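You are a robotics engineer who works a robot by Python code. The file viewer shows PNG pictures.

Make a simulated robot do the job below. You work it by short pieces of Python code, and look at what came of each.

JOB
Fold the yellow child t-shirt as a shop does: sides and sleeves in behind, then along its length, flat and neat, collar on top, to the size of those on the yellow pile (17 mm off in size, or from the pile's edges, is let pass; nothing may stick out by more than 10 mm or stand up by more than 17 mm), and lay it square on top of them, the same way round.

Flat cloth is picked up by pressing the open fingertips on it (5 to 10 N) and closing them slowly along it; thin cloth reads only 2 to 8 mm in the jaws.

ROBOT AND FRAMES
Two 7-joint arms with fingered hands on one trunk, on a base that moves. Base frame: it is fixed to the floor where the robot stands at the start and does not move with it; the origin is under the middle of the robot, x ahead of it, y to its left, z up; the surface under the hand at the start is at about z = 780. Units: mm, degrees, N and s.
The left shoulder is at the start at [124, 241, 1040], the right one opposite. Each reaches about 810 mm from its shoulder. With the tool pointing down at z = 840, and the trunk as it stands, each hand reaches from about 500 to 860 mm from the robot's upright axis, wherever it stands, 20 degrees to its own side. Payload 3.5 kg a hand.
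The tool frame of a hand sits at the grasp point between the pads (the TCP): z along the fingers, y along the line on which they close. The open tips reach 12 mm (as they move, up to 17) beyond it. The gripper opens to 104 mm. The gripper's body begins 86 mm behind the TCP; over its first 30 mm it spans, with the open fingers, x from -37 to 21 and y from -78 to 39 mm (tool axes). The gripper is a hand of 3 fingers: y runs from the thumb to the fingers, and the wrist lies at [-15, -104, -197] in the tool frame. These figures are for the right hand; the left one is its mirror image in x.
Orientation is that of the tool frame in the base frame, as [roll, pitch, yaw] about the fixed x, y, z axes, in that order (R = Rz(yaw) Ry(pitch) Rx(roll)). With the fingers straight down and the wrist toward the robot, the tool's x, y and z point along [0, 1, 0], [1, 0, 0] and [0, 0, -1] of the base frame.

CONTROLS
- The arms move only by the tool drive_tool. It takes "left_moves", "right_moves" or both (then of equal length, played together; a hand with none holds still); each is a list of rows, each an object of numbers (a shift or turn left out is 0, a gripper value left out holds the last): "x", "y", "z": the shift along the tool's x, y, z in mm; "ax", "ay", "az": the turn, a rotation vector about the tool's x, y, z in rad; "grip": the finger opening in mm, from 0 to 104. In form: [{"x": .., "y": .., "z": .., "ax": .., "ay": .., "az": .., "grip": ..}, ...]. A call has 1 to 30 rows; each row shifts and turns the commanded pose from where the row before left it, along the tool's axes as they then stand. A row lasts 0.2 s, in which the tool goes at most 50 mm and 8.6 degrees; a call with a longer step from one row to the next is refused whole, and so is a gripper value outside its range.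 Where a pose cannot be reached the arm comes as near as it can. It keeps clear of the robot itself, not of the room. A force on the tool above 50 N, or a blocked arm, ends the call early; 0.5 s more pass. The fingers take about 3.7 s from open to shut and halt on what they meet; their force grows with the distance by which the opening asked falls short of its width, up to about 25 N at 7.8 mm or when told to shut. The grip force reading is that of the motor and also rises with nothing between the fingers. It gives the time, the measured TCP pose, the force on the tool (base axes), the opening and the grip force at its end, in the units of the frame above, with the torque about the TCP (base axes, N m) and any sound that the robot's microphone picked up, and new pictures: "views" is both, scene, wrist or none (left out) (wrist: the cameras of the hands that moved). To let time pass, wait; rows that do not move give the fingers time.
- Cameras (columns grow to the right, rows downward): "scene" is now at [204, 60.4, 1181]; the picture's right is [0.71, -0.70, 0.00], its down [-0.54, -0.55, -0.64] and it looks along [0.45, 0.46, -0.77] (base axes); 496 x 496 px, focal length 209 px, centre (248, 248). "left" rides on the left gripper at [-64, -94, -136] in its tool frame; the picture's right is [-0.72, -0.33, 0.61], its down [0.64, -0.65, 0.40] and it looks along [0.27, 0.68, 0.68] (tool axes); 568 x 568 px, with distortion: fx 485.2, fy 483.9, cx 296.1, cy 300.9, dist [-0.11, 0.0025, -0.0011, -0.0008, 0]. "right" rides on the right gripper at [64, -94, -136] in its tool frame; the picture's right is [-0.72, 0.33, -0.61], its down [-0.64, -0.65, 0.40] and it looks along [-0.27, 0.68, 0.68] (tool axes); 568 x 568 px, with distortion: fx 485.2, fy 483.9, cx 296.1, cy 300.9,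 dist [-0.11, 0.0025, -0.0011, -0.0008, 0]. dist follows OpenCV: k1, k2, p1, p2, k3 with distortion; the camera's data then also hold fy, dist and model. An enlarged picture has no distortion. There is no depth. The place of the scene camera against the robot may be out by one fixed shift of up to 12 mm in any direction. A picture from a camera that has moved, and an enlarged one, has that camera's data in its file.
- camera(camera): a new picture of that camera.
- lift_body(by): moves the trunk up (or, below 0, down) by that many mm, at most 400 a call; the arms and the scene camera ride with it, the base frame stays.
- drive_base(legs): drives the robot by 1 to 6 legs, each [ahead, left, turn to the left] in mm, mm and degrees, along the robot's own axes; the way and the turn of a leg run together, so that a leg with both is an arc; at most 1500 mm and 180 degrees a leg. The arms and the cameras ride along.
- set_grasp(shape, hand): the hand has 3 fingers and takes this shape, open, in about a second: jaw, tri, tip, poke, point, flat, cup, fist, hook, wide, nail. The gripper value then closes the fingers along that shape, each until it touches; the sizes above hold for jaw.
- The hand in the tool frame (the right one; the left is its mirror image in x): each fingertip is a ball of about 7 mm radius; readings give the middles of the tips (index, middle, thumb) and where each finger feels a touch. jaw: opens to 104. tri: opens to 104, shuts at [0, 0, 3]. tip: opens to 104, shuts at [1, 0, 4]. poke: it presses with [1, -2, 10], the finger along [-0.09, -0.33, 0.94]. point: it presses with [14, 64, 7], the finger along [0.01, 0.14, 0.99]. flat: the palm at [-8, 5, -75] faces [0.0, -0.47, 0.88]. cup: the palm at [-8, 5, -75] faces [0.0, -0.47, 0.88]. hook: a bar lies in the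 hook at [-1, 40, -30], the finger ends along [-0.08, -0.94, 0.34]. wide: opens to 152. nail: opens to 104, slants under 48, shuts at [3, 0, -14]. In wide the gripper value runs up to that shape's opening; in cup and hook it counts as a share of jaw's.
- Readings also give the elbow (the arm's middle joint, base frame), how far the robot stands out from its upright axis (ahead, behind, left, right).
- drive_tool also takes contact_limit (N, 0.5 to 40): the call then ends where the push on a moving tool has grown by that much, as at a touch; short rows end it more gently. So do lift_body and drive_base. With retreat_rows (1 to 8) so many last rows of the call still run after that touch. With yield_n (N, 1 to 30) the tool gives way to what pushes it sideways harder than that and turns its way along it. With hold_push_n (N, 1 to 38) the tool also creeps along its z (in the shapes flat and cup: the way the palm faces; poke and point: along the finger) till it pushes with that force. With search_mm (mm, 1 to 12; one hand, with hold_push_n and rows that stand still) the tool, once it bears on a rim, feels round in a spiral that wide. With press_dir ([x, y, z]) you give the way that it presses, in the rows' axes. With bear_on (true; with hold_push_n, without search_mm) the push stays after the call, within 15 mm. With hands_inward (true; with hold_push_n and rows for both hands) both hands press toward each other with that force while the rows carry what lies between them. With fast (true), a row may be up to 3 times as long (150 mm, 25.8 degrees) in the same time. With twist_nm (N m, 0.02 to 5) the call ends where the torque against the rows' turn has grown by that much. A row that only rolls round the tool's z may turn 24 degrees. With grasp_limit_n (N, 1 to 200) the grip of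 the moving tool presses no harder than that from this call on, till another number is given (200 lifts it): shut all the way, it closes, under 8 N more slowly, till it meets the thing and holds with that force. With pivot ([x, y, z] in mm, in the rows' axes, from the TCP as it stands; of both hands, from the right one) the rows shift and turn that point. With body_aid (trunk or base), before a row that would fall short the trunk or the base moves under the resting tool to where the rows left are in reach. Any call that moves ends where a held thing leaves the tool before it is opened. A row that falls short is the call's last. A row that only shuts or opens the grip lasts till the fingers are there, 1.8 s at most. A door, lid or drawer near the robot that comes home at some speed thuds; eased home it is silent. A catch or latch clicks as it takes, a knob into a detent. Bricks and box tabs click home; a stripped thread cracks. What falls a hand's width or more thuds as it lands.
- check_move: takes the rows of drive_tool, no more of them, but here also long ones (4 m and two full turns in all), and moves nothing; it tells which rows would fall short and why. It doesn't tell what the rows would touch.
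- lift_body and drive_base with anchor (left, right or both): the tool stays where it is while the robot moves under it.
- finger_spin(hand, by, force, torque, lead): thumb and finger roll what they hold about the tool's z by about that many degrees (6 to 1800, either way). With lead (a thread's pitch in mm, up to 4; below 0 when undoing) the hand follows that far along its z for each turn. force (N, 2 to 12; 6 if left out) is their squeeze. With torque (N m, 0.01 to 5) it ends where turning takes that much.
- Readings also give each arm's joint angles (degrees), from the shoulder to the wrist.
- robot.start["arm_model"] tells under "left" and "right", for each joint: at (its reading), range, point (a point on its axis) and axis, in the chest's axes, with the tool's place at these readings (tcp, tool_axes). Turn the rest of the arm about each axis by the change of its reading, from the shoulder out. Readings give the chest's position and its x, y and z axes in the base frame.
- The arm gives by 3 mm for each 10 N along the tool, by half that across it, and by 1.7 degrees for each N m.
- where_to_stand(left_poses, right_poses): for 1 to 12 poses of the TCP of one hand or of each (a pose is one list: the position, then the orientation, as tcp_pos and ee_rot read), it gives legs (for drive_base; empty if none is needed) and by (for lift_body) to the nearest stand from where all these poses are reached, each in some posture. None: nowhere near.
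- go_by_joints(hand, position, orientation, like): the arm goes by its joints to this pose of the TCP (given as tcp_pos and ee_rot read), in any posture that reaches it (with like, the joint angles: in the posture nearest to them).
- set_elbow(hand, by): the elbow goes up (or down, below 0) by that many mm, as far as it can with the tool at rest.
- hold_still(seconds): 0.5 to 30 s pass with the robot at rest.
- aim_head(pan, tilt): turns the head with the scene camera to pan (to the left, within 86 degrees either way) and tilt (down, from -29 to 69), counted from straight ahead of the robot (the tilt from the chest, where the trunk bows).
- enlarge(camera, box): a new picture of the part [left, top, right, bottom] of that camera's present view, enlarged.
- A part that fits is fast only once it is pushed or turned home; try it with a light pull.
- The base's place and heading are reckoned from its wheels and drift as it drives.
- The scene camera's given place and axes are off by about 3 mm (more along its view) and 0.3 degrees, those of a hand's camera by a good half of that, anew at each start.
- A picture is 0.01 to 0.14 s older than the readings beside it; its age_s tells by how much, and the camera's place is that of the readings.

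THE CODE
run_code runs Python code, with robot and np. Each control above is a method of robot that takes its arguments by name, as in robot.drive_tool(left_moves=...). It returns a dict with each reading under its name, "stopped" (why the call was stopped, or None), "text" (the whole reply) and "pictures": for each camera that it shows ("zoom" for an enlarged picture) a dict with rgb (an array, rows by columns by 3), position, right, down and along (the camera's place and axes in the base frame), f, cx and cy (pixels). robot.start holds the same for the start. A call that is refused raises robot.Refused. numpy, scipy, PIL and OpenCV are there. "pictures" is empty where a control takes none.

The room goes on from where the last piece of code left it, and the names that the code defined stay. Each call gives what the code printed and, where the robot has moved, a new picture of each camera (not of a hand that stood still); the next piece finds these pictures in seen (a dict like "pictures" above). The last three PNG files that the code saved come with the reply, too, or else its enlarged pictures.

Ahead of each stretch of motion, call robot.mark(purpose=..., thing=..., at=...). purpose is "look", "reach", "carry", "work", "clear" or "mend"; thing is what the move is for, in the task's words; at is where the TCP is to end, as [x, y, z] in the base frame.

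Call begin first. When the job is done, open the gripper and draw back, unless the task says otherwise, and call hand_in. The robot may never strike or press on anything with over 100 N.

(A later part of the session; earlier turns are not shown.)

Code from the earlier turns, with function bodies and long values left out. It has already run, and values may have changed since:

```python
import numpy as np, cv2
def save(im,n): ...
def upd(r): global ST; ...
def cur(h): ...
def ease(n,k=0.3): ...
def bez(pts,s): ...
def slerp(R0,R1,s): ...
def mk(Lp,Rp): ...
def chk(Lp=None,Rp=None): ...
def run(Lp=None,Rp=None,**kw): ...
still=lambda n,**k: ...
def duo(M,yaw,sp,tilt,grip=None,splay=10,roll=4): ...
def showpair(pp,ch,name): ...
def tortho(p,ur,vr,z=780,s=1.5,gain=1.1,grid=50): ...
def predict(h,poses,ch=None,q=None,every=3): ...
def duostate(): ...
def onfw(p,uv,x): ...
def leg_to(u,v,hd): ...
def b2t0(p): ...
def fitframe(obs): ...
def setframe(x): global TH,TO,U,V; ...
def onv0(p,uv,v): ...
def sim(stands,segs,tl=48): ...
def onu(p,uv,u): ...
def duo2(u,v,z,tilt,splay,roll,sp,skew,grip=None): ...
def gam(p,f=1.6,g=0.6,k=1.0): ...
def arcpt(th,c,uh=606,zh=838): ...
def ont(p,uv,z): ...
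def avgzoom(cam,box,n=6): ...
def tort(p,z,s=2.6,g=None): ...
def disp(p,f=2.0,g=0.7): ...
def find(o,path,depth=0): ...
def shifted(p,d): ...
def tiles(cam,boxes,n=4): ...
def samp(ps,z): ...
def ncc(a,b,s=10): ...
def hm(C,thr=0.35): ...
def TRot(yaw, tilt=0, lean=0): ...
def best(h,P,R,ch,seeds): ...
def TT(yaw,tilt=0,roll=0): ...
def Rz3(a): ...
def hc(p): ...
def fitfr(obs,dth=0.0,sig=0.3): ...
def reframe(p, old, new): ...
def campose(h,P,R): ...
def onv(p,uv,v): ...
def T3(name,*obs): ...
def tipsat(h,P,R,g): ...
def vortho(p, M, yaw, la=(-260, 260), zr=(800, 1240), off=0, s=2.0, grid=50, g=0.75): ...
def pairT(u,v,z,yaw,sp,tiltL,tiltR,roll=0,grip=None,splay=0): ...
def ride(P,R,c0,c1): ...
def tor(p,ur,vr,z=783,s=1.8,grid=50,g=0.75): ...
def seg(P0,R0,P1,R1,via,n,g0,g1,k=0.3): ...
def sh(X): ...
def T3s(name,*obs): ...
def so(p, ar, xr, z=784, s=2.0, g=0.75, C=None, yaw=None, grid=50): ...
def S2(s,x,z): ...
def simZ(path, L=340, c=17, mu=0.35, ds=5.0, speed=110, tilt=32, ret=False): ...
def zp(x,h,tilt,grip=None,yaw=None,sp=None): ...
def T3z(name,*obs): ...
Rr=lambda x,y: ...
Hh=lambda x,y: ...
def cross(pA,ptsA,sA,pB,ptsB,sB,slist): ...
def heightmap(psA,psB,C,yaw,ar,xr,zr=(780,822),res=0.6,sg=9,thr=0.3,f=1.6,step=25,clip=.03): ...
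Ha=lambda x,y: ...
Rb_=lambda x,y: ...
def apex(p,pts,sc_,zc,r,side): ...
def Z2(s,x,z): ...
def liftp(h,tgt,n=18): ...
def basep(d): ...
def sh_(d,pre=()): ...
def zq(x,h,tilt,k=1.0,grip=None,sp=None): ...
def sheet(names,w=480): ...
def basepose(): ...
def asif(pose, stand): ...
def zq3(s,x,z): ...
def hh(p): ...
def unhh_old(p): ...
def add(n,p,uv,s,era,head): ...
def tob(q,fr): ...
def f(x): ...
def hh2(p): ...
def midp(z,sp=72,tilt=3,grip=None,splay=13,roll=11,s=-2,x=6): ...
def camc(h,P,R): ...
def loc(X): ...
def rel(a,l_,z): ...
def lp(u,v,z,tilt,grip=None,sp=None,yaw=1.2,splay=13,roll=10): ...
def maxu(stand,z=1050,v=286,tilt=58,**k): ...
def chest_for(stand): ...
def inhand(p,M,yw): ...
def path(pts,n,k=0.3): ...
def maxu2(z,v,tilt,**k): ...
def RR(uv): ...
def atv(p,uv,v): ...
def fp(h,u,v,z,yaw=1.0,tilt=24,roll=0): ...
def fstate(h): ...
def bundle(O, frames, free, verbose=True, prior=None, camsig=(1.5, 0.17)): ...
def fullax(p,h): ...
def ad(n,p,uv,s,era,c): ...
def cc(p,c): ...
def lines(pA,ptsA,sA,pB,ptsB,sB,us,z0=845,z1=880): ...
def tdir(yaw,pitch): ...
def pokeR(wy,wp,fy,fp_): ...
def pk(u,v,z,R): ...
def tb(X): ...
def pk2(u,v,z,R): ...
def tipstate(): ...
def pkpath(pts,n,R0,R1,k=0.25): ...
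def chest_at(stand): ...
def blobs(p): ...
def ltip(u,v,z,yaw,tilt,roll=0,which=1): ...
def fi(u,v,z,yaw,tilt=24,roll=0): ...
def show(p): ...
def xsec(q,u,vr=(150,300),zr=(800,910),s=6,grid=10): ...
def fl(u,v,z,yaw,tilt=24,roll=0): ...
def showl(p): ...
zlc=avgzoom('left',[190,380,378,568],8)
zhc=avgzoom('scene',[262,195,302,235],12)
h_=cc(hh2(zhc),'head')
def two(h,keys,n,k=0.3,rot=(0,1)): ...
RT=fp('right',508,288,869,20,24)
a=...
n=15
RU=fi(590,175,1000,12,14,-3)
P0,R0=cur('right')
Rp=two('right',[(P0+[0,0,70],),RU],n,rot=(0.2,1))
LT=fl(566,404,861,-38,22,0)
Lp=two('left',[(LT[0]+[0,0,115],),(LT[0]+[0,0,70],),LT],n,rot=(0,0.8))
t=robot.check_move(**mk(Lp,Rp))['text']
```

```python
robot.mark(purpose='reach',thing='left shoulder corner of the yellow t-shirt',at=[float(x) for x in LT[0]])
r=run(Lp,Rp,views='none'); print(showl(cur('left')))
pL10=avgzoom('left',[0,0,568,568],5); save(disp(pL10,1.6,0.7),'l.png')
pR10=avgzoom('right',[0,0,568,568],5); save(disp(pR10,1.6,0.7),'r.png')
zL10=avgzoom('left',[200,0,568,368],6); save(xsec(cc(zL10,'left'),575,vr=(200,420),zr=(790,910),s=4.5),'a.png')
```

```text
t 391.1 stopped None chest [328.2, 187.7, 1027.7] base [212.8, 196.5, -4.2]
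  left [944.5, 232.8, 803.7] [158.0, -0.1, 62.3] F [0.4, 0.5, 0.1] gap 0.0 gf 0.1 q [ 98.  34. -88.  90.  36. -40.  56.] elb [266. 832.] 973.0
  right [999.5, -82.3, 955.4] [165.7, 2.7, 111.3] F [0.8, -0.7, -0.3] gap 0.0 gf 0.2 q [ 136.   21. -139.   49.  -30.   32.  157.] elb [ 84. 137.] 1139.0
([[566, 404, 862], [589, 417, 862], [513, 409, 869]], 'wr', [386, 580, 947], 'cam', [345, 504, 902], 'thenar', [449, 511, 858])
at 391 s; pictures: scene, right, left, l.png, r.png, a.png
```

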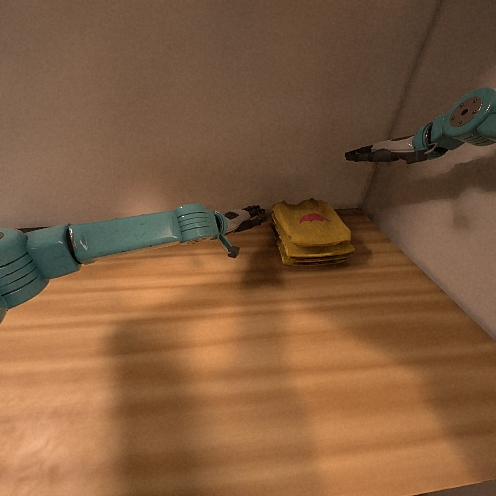

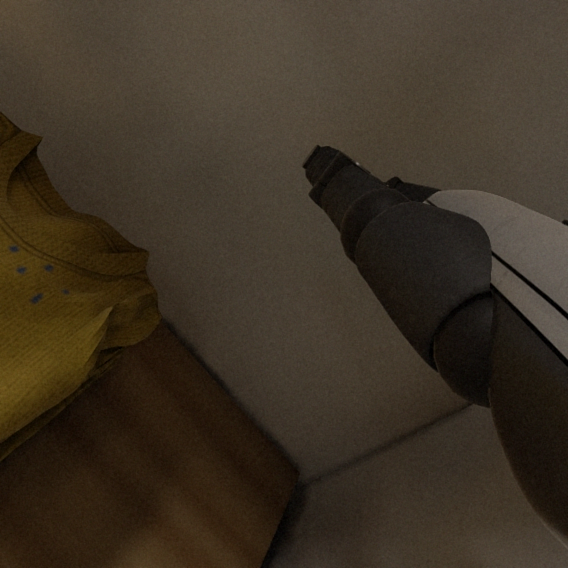

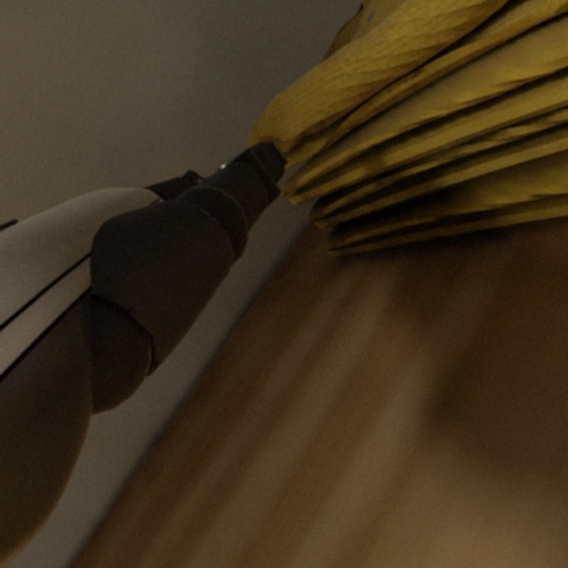

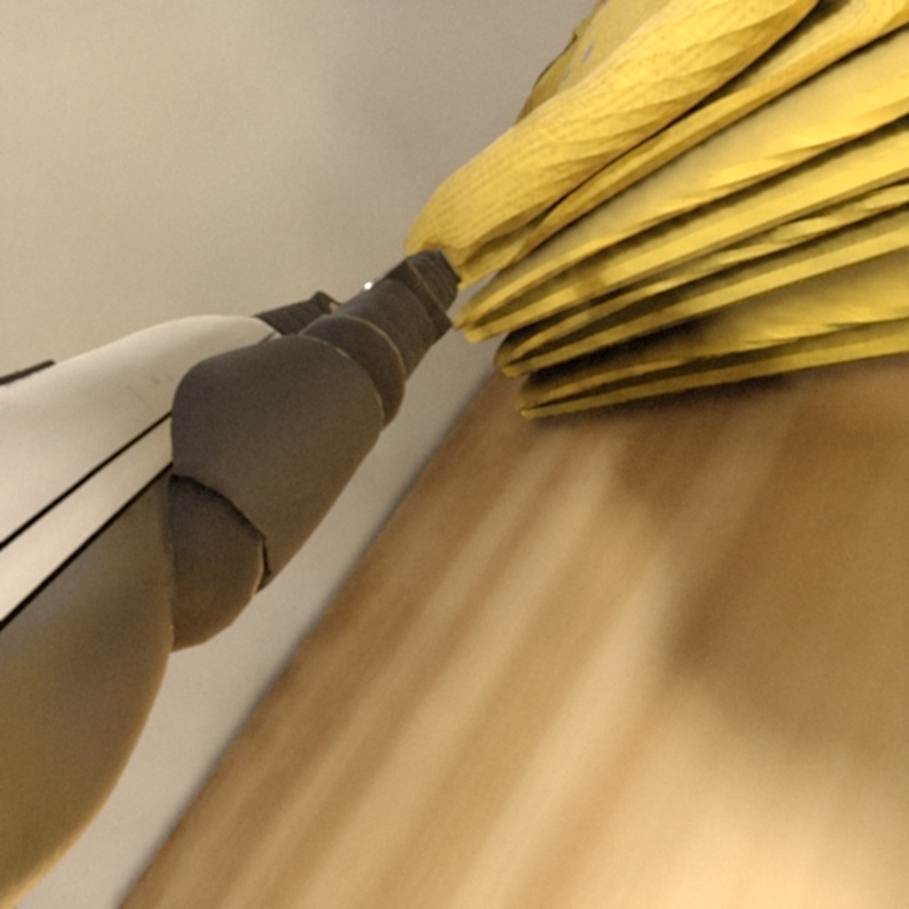

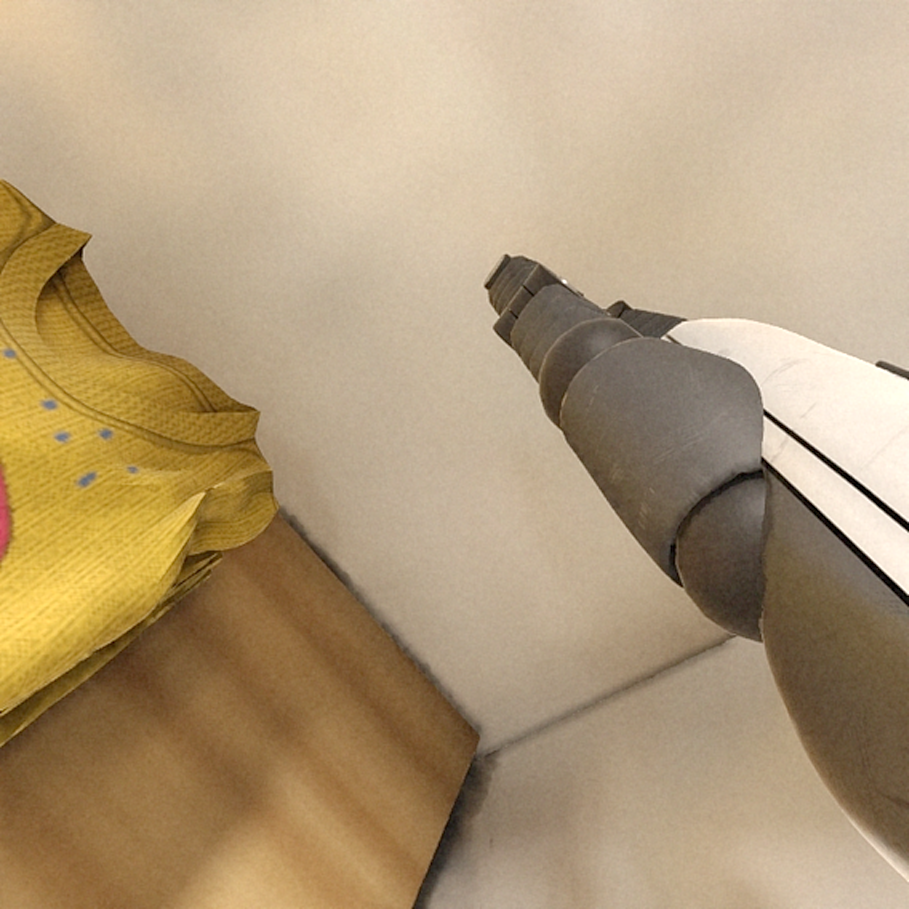

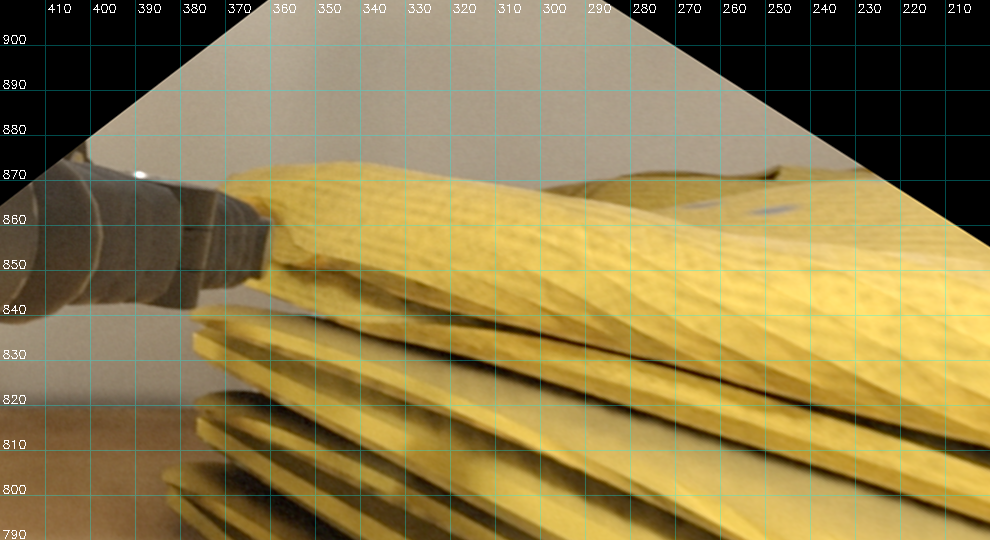

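```python
B=[fl(*q[:3],-38,22,0) for q in path([(566,404,862),(571,386,861),(574,367,860)],7)]
t=robot.check_move(**mk(B,None))['text']; print(t[:60],showl(B[-1]))
if t.startswith('every'):
    robot.mark(purpose='work',thing='tuck in the left shoulder corner of the yellow t-shirt',at=[float(x) for x in B[-1][0]])
    r=run(B,None,views='none'); print(showl(cur('left')))
z=avgzoom('scene',[255,190,315,250],8); save(disp(z,1.8,0.7),'z.png')
zL11=avgzoom('left',[200,0,568,368],6); save(xsec(cc(zL11,'left'),575,vr=(200,420),zr=(790,910),s=4.5),'a.png')
```

```text
every row is in reach
left fingertips at the last pose, as n ([[574, 367, 860], [598, 380, 860], [521, 372, 867]], 'wr', [394, 543, 946], 'cam', [353, 467, 900], 'thenar', [457, 474, 857])
t 392.9 stopped None chest [327.0, 187.8, 1030.3] base [212.9, 196.5, -4.2]
  left [959.0, 198.1, 801.6] [158.0, -0.1, 62.3] F [0.3, 0.6, -0.6] gap 0.0 gf 0.1 q [ 98.  27. -89.  82.  36. -40.  56.] elb [271. 794.] 974.0
  right [999.7, -82.1, 955.1] [165.7, 2.7, 111.3] F [0.6, -0.3, -0.4] gap 0.0 gf 0.1 q [ 136.   21. -139.   49.  -30.   32.  157.] elb [ 84. 137.] 1139.0
([[574, 367, 860], [597, 380, 860], [521, 372, 867]], 'wr', [394, 543, 945], 'cam', [353, 468, 900], 'thenar', [457, 475, 856])
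at 393 s; pictures: scene, left, z.png, a.png
```

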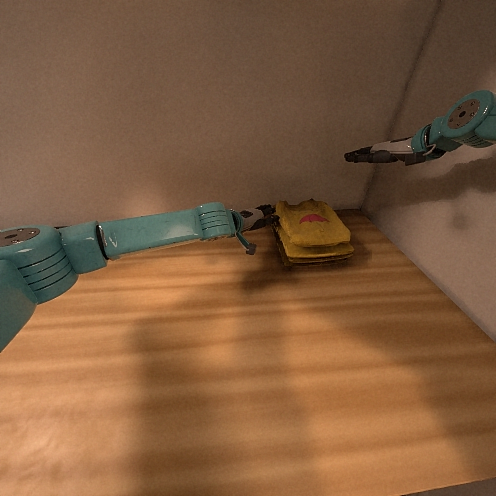

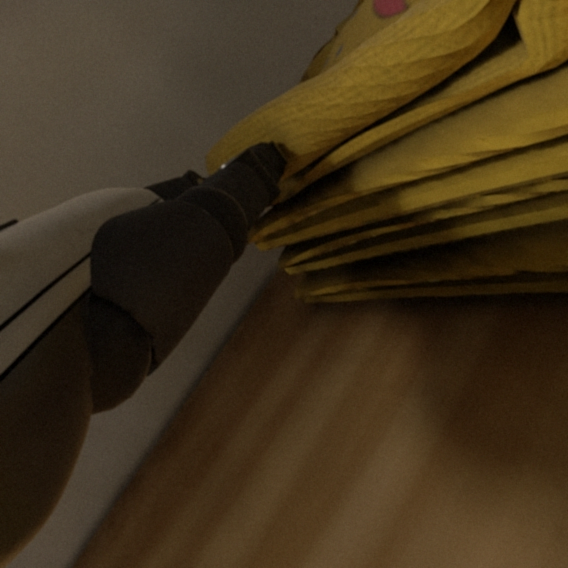

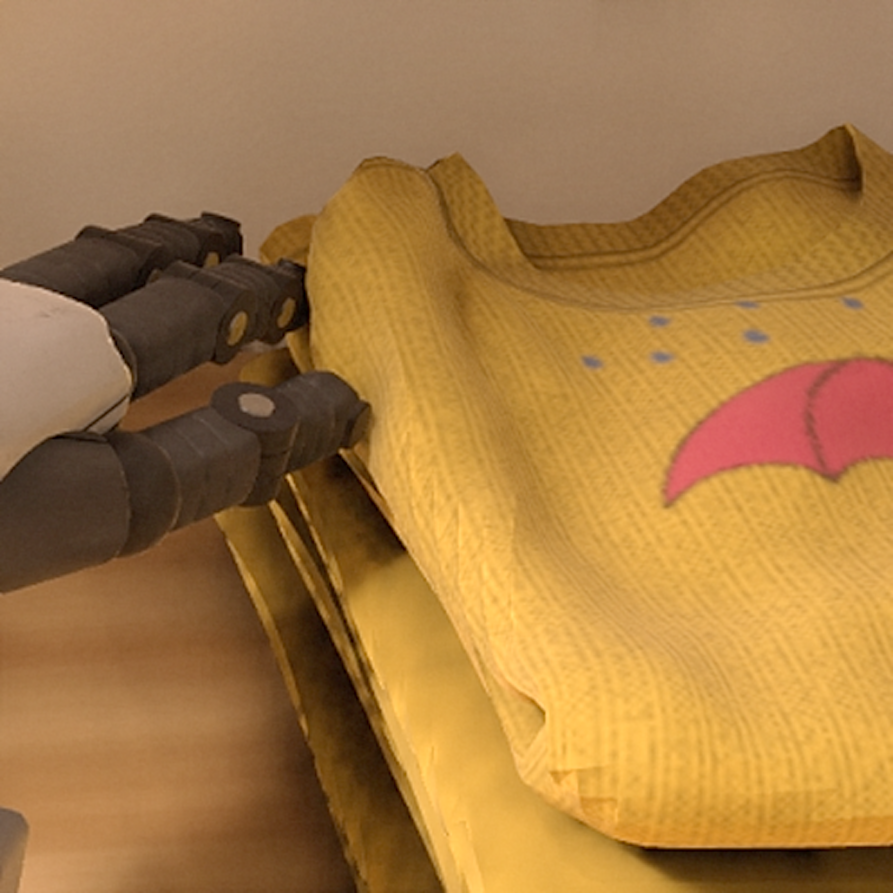

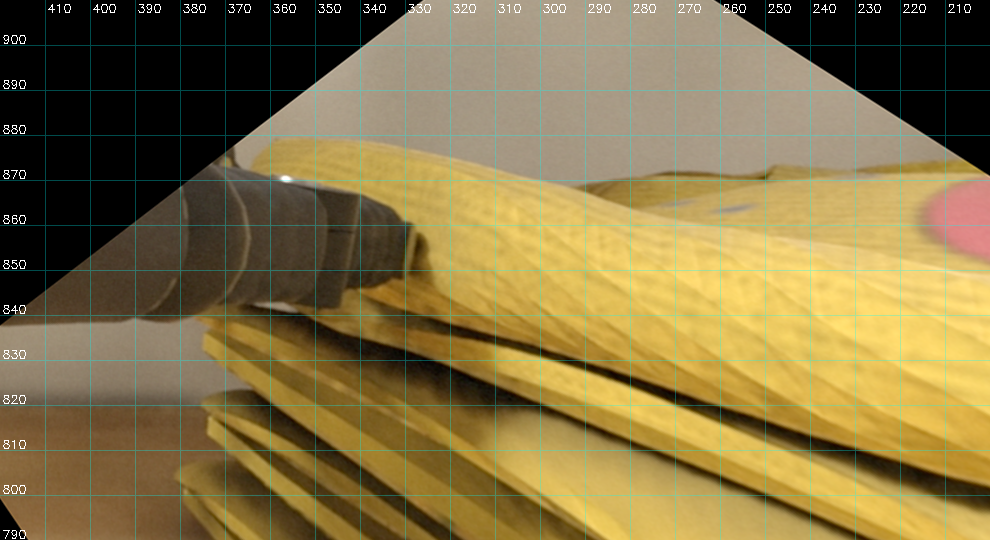

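```python
B=[fl(*q[:3],q[3],22,0) for q in path([(574,367,860,-38),(568,387,864,-38),(555,398,885,-35),(540,392,912,-30)],8)]
t=robot.check_move(**mk(B,None))['text']; print(t[:60],showl(B[-1]))
if t.startswith('every'):
    robot.mark(purpose='clear',thing='left shoulder corner of the yellow t-shirt',at=[float(x) for x in B[-1][0]])
    r=run(B,None,views='none'); print(showl(cur('left')))
zh12=avgzoom('scene',[262,190,322,250],8); save(disp(zh12,1.8,0.7),'z.png')
zL12=avgzoom('left',[200,0,568,368],6); save(xsec(cc(zL12,'left'),575,vr=(200,420),zr=(790,910),s=4.5),'a.png')
zR12=avgzoom('right',[0,60,200,400],6); save(disp(zR12,1.6,0.7),'r.png')
```

```text
every row is in reach
left fingertips at the last pose, as n ([[540, 392, 912], [561, 408, 912], [487, 390, 919]], 'wr', [337, 541, 998], 'cam', [307, 461, 952], 'thenar', [409, 482, 909])
t 395.0 stopped None chest [327.0, 187.8, 1030.4] base [212.8, 196.5, -4.2]
  left [915.3, 206.8, 854.0] [158.0, 0.3, 70.1] F [0.0, 0.8, -0.2] gap 0.0 gf 0.0 q [100.  31. -84.  99.  32. -59.  66.] elb [271. 814.] 989.0
  right [999.6, -82.1, 955.2] [165.7, 2.7, 111.3] F [0.2, -0.7, -0.6] gap 0.0 gf 0.0 q [ 136.   21. -139.   49.  -30.   32.  157.] elb [ 84. 137.] 1139.0
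([[540, 392, 912], [562, 408, 912], [487, 390, 919]], 'wr', [338, 542, 998], 'cam', [308, 462, 953], 'thenar', [410, 482, 909])
at 395 s; pictures: scene, left, z.png, a.png, r.png
```

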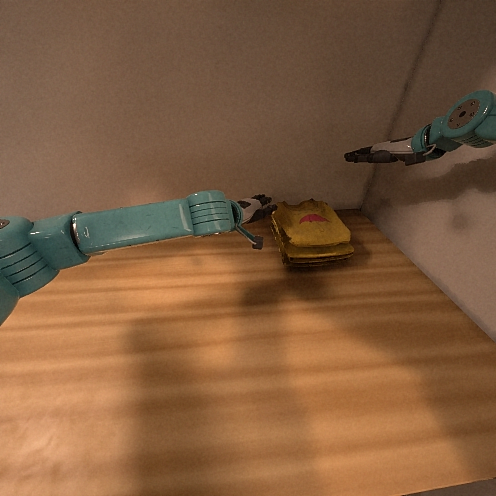

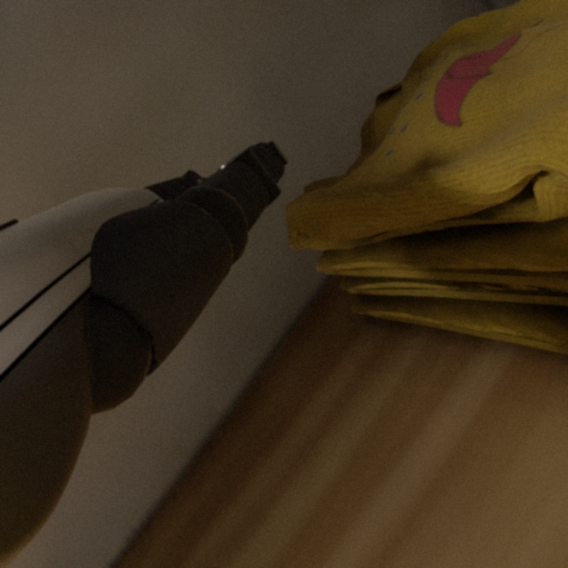

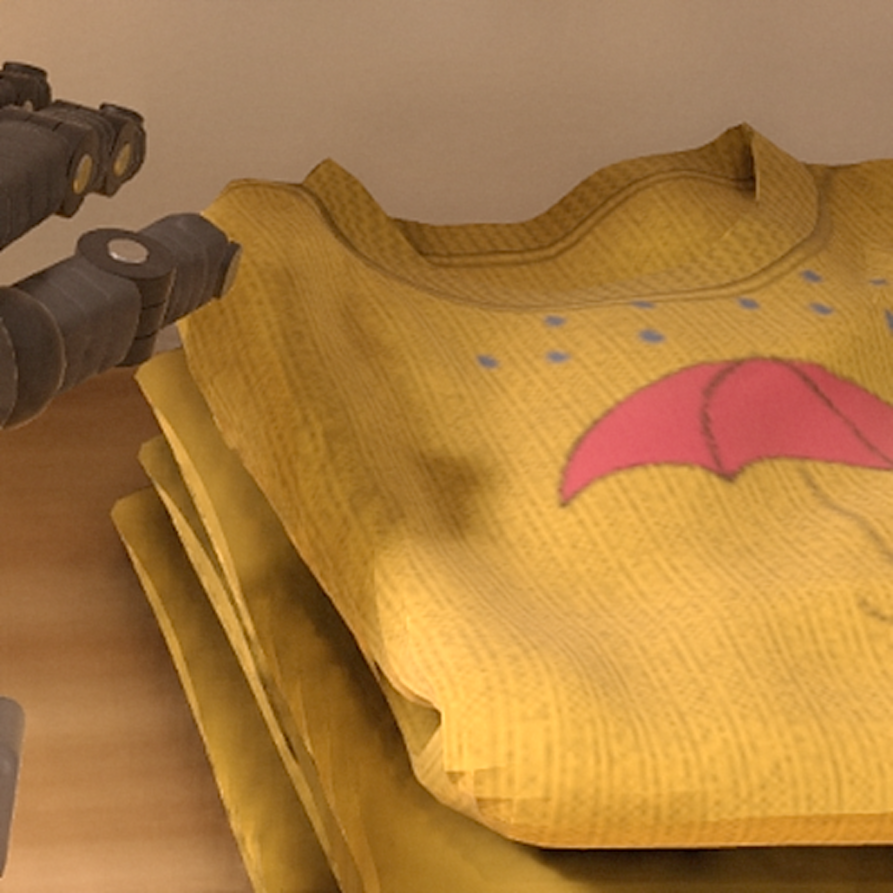

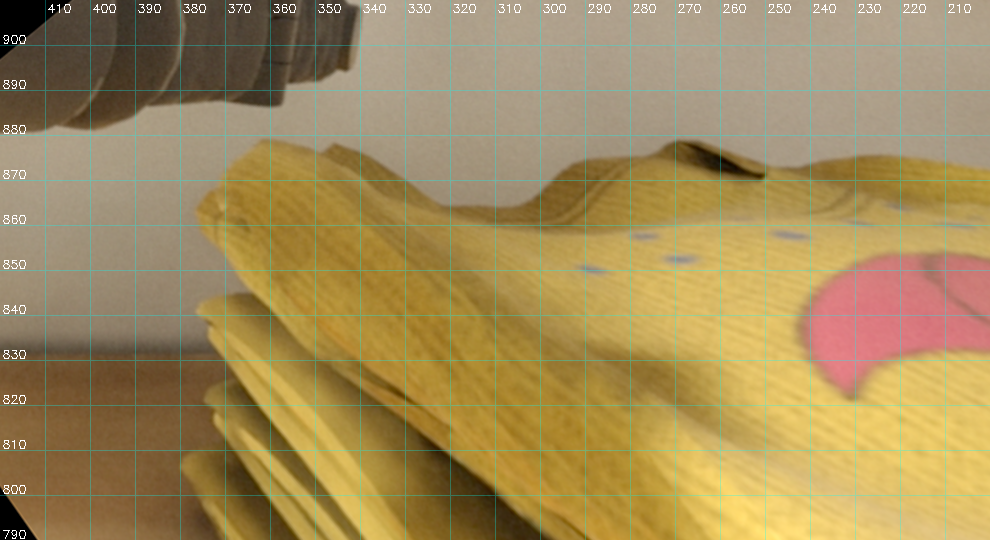

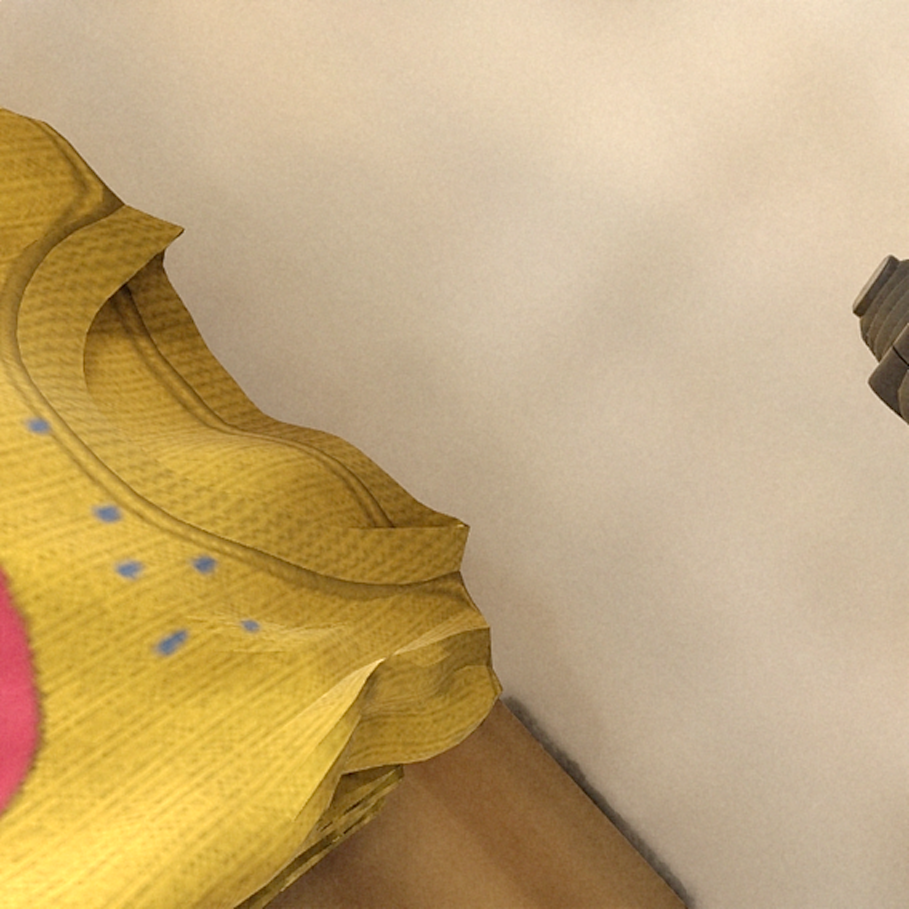

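```python
def pat_to(u,v,yaw,tilt,n,up=0,z=862,roll=0):
    T=fp('left',u,v,z,yaw,tilt,roll); P0,R0=cur('left')
    keys=([(P0+[0,0,up],)] if up else [])+[(T[0]+[0,0,62],),(T[0]+[0,0,48],),T]
    return two('left',keys,n,rot=(0.15 if up else 0,0.75))
Lp=pat_to(508,290,-22,23,11)
for p in Lp[1::2]: print(showl(p))
t=robot.check_move(**mk(Lp,None))['text']; print(t[:60])
if t.startswith('every'):
    robot.mark(purpose='work',thing='press the yellow t-shirt flat',at=[float(x) for x in Lp[-1][0]])
    r=run(Lp,None,views='none',contact_limit=None) if False else run(Lp,None,views='none')
    r=upd(robot.drive_tool(left_moves=still(8),hold_push_n=7,views='none')); print(r['left_contact_force'],fstate('left'),showl(cur('left')))
z=avgzoom('scene',[265,180,365,280],4); save(disp(z,1.8,0.8),'z.png')
```

```text
([[536, 356, 916], [557, 373, 916], [483, 353, 923]], 'wr', [330, 502, 1001], 'cam', [302, 421, 956], 'thenar', [403, 444, 912])
([[529, 304, 918], [550, 322, 918], [477, 299, 925]], 'wr', [317, 441, 1002], 'cam', [293, 359, 957], 'thenar', [393, 386, 913])
([[527, 278, 910], [546, 297, 910], [474, 271, 917]], 'wr', [309, 406, 993], 'cam', [288, 323, 948], 'thenar', [387, 354, 905])
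([[527, 270, 892], [546, 290, 893], [475, 261, 899]], 'wr', [303, 390, 974], 'cam', [286, 306, 929], 'thenar', [385, 341, 886])
([[526, 269, 870], [545, 288, 871], [474, 260, 877]], 'wr', [303, 389, 952], 'cam', [286, 305, 907], 'thenar', [384, 340, 864])
every row is in reach
left fingertips at the last pose, as n
t 397.7 stopped None chest [327.1, 187.7, 1030.3] base [212.8, 196.5, -4.2]
  left [920.3, 73.5, 806.6] [157.2, -0.4, 78.7] F [-0.4, 0.1, 1.5] gap 0.0 gf 0.1 q [ 97.   2. -90.  74.  21. -67.  79.] elb [258. 664.] 968.0
  right [999.7, -82.4, 955.1] [165.7, 2.7, 111.3] F [0.4, -0.1, -0.5] gap 0.0 gf 0.1 q [ 136.   21. -139.   49.  -30.   32.  157.] elb [ 84. 137.] 1139.0
[1.1, -0.3, 4.7] [507.5 290.3 855.3] ([[526, 270, 860], [545, 289, 860], [474, 260, 866]], 'wr', [302, 388, 940], 'cam', [285, 304, 894], 'thenar', [384, 340, 853])
at 400 s; pictures: scene, left, z.png
```

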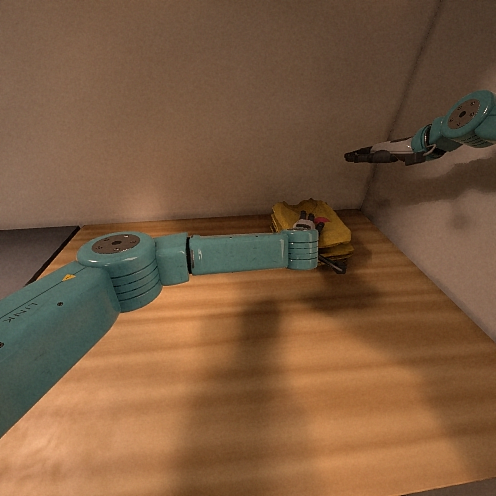

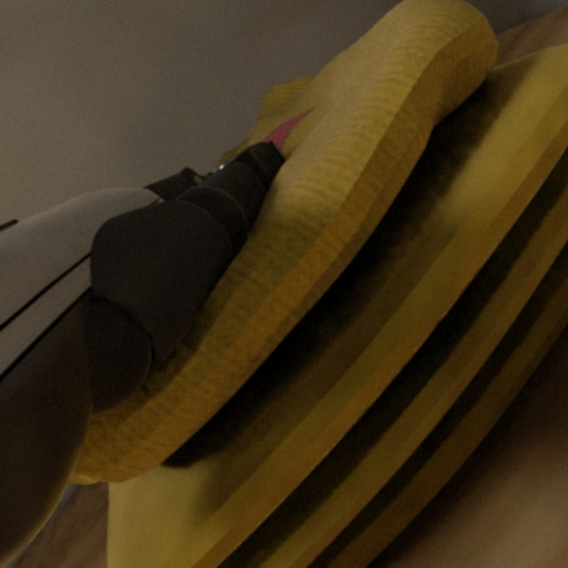

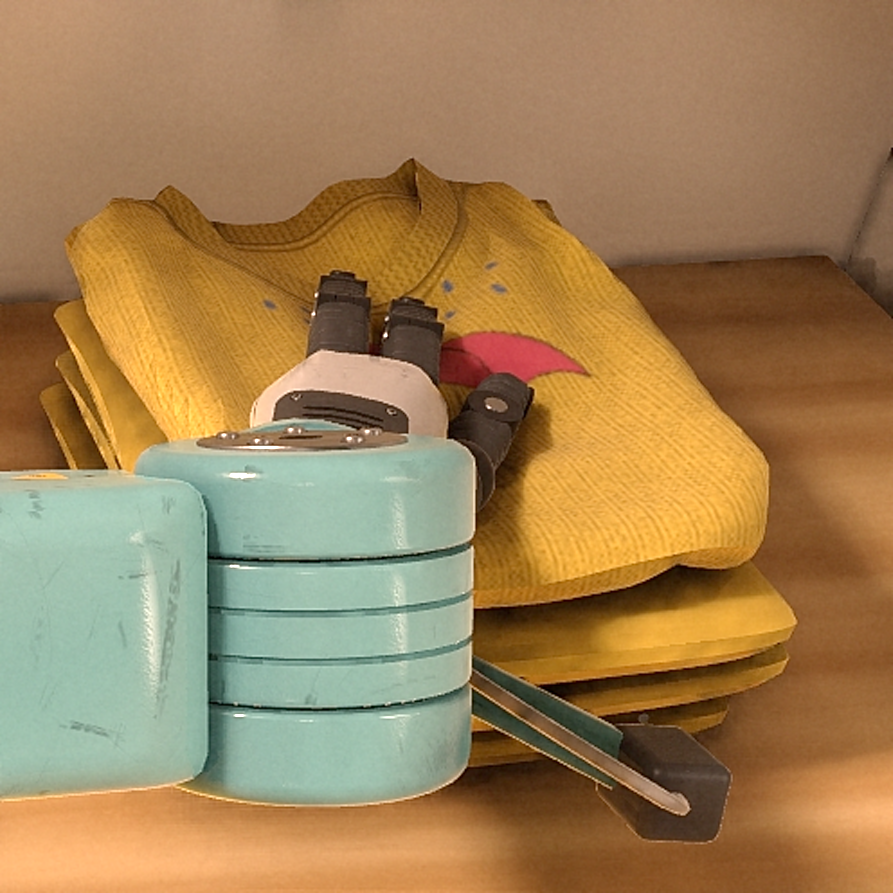

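```python
pL13=avgzoom('left',[0,0,568,568],5); pL13n=robot.camera(camera='left')['pictures']['left']
save(xsec(cc(pL13n,'left'),420,vr=(170,400),zr=(790,910),s=4.3),'a.png')
print(tb(np.array(pL13n['position'])))
zh13=avgzoom('scene',[262,185,362,285],8); save(so(cc(hh2(zh13),'head'),(-400,-170),(380,650),z=864,s=3.3,C=(0,0),yaw=0,grid=20),'o.png')
```

```text
[304. 303. 886.]
at 400 s; pictures: a.png, o.png
```

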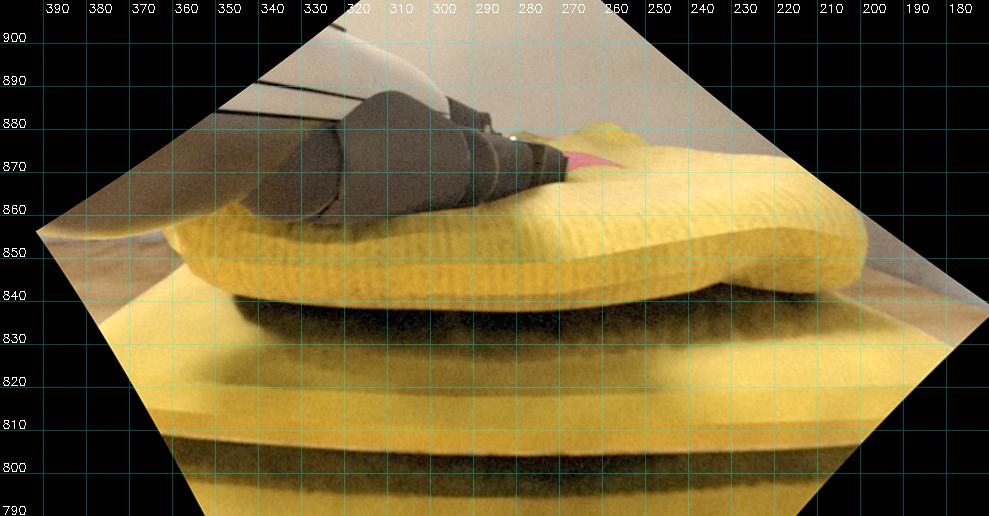

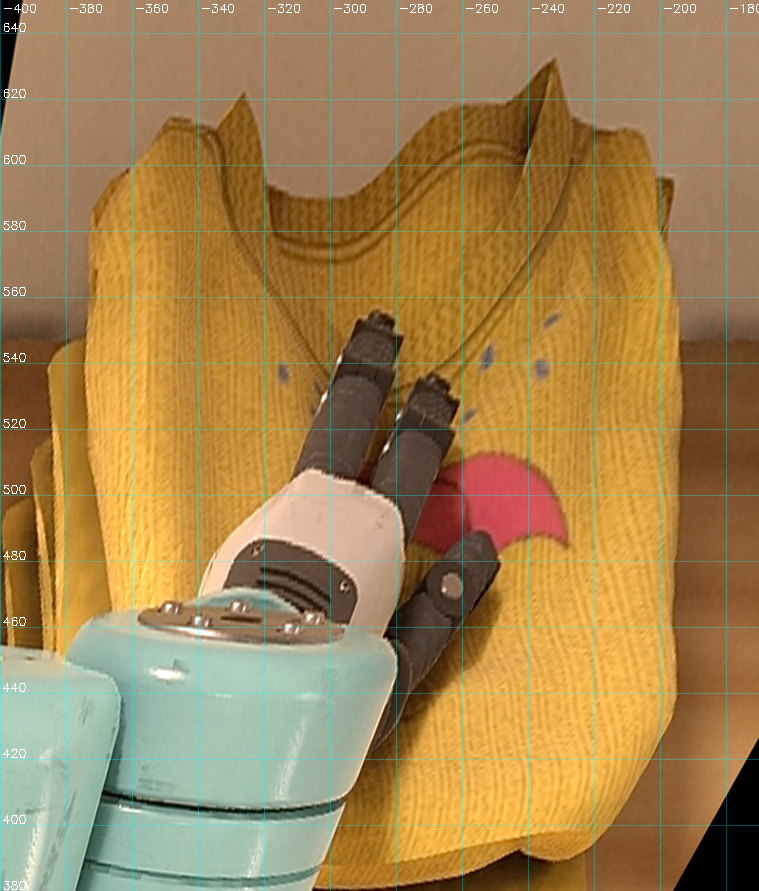

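```python
L3=fl(440,300,1000,-20,10,0)
P0,R0=cur('left'); Lp=two('left',[(P0+[0,0,55],),(P0+[0,0,110],),L3],13,rot=(0.25,1))
t=robot.check_move(**mk(Lp,None))['text']; print(t[:60],showl(Lp[-1])); predict('left',Lp,every=4)
if t.startswith('every'):
    robot.mark(purpose='clear',thing='yellow t-shirt',at=[float(x) for x in Lp[-1][0]])
    r=run(Lp,None,views='none')
pL14=avgzoom('left',[0,0,568,568],4); save(disp(pL14,1.6,0.8),'l.png')
zh14=avgzoom('scene',[262,185,362,285],8); save(disp(zh14,1.8,0.8),'z.png'); save(so(cc(hh2(zh14),'head'),(-400,-170),(380,650),z=864,s=3.3,C=(0,0),yaw=0,grid=20),'o.png')
```

```text
every row is in reach
left fingertips at the last pose, as n ([[440, 300, 1000], [458, 320, 998], [391, 288, 1016]], 'wr', [236, 403, 1136], 'cam', [212, 322, 1089], 'thenar', [298, 365, 1030])
  left 3 [100.   3. -87.  76.  24. -70.  77.] err 0 elb [261. 666.] 985
  left 7 [107.   2. -81.  78.  37. -79.  70.] err 0 elb [263. 664.] 1025
  left 11 [113.   4. -75.  88.  48. -94.  73.] err 0 elb [264. 671.] 1056
  left 12 [113.   4. -75.  89.  48. -95.  73.] err 0 elb [264. 671.] 1058
t 402.9 stopped None chest [326.7, 187.8, 1031.0] base [212.8, 196.5, -4.2]
  left [818.3, 88.0, 958.5] [170.1, 0.0, 80.1] F [0.5, 0.0, -0.3] gap 0.0 gf 0.1 q [112.   4. -74.  89.  48. -95.  73.] elb [264. 672.] 1056.0
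  right [999.6, -82.2, 955.2] [165.7, 2.7, 111.3] F [0.4, -0.8, -0.8] gap 0.0 gf 0.0 q [ 136.   21. -139.   49.  -30.   32.  157.] elb [ 84. 137.] 1139.0
at 403 s; pictures: scene, left, l.png, z.png, o.png
```

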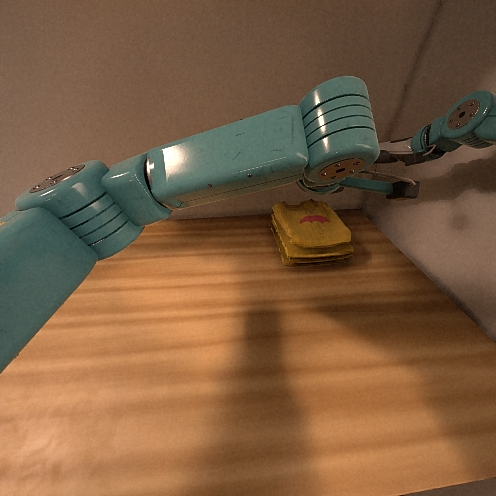

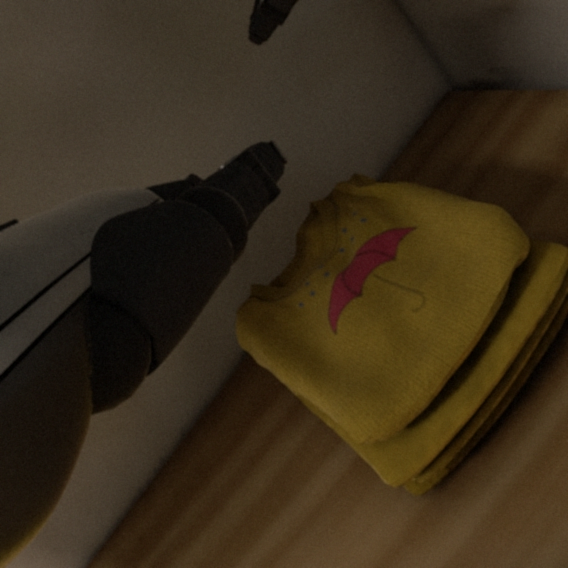

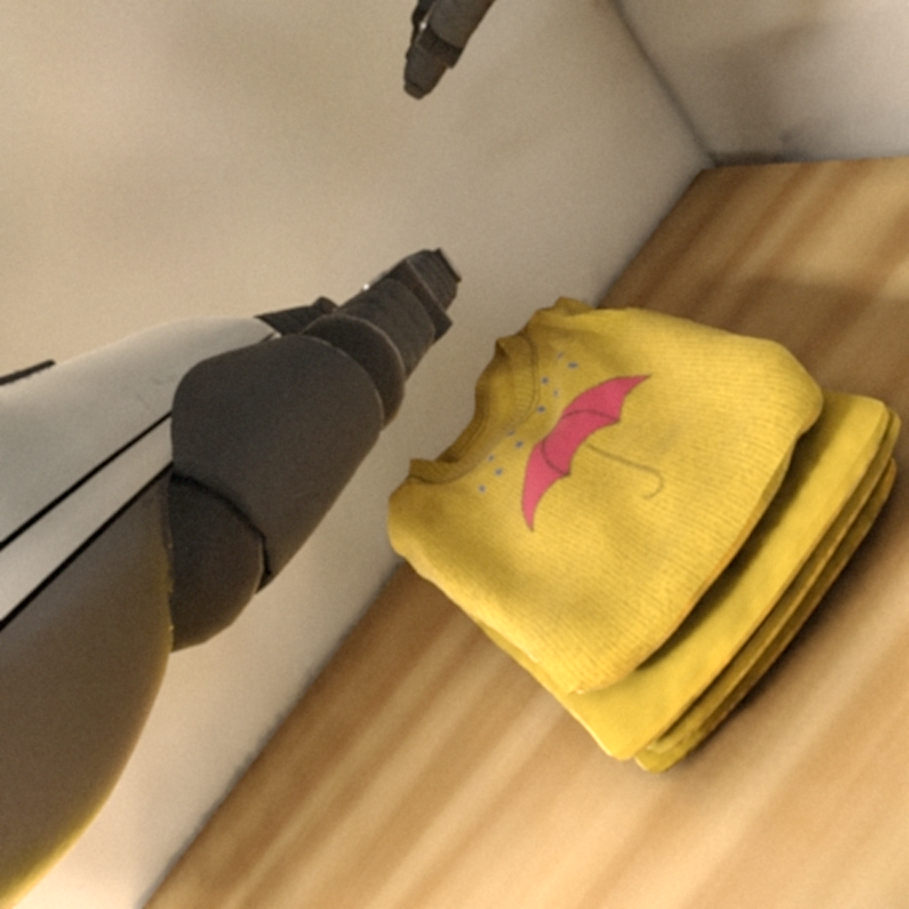

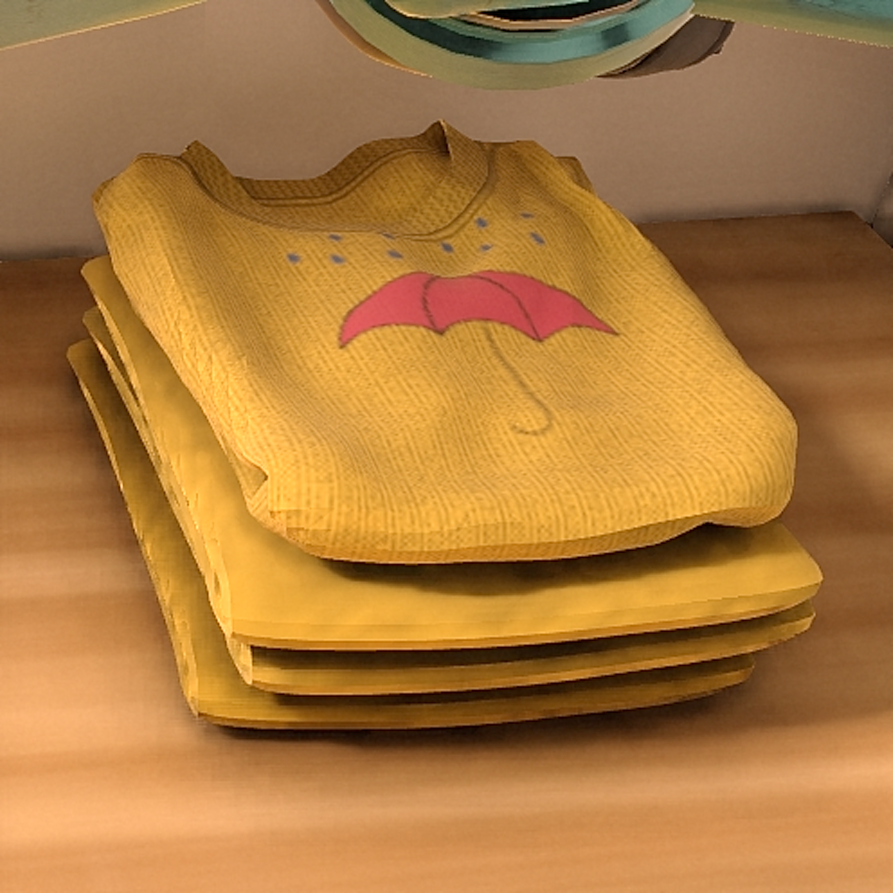

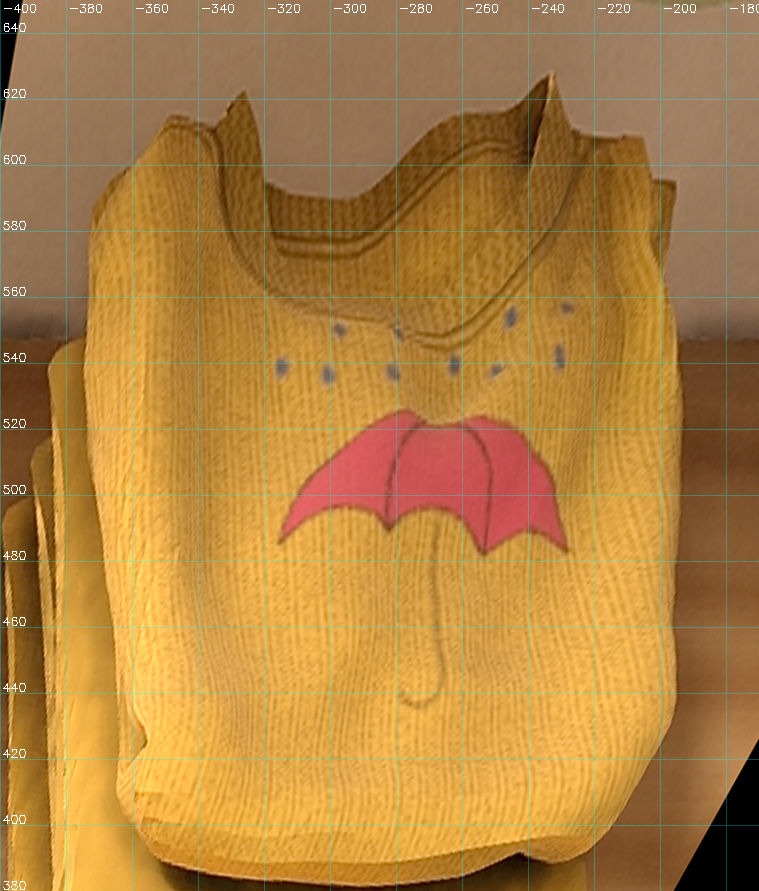

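```python
zh=[avgzoom('scene',b,10) for b in ([262,190,322,250],[300,190,360,250],[270,215,330,275],[300,215,360,275])]
zl=[avgzoom('left',b,8) for b in ([225,170,405,350],[370,165,550,345],[225,290,405,470],[360,280,568,488])]
PH=[cc(hh2(p),'head') for p in zh]; PL=[cc(p,'left') for p in zl]
im,Z,Qc=heightmap(PH,PL,(0,0),0,(-395,-175),(385,645),zr=(840,890),res=0.6,sg=10,thr=0.35,f=2.2,step=20)
save(im,'hm.png')
zln=avgzoom('left',[320,220,568,490],8); zhn=avgzoom('scene',[275,222,357,272],12)
save(disp(zln,1.6,0.8),'l.png'); save(disp(zhn,1.8,0.8),'z.png')
```

```text
at 403 s; pictures: hm.png, l.png, z.png
```

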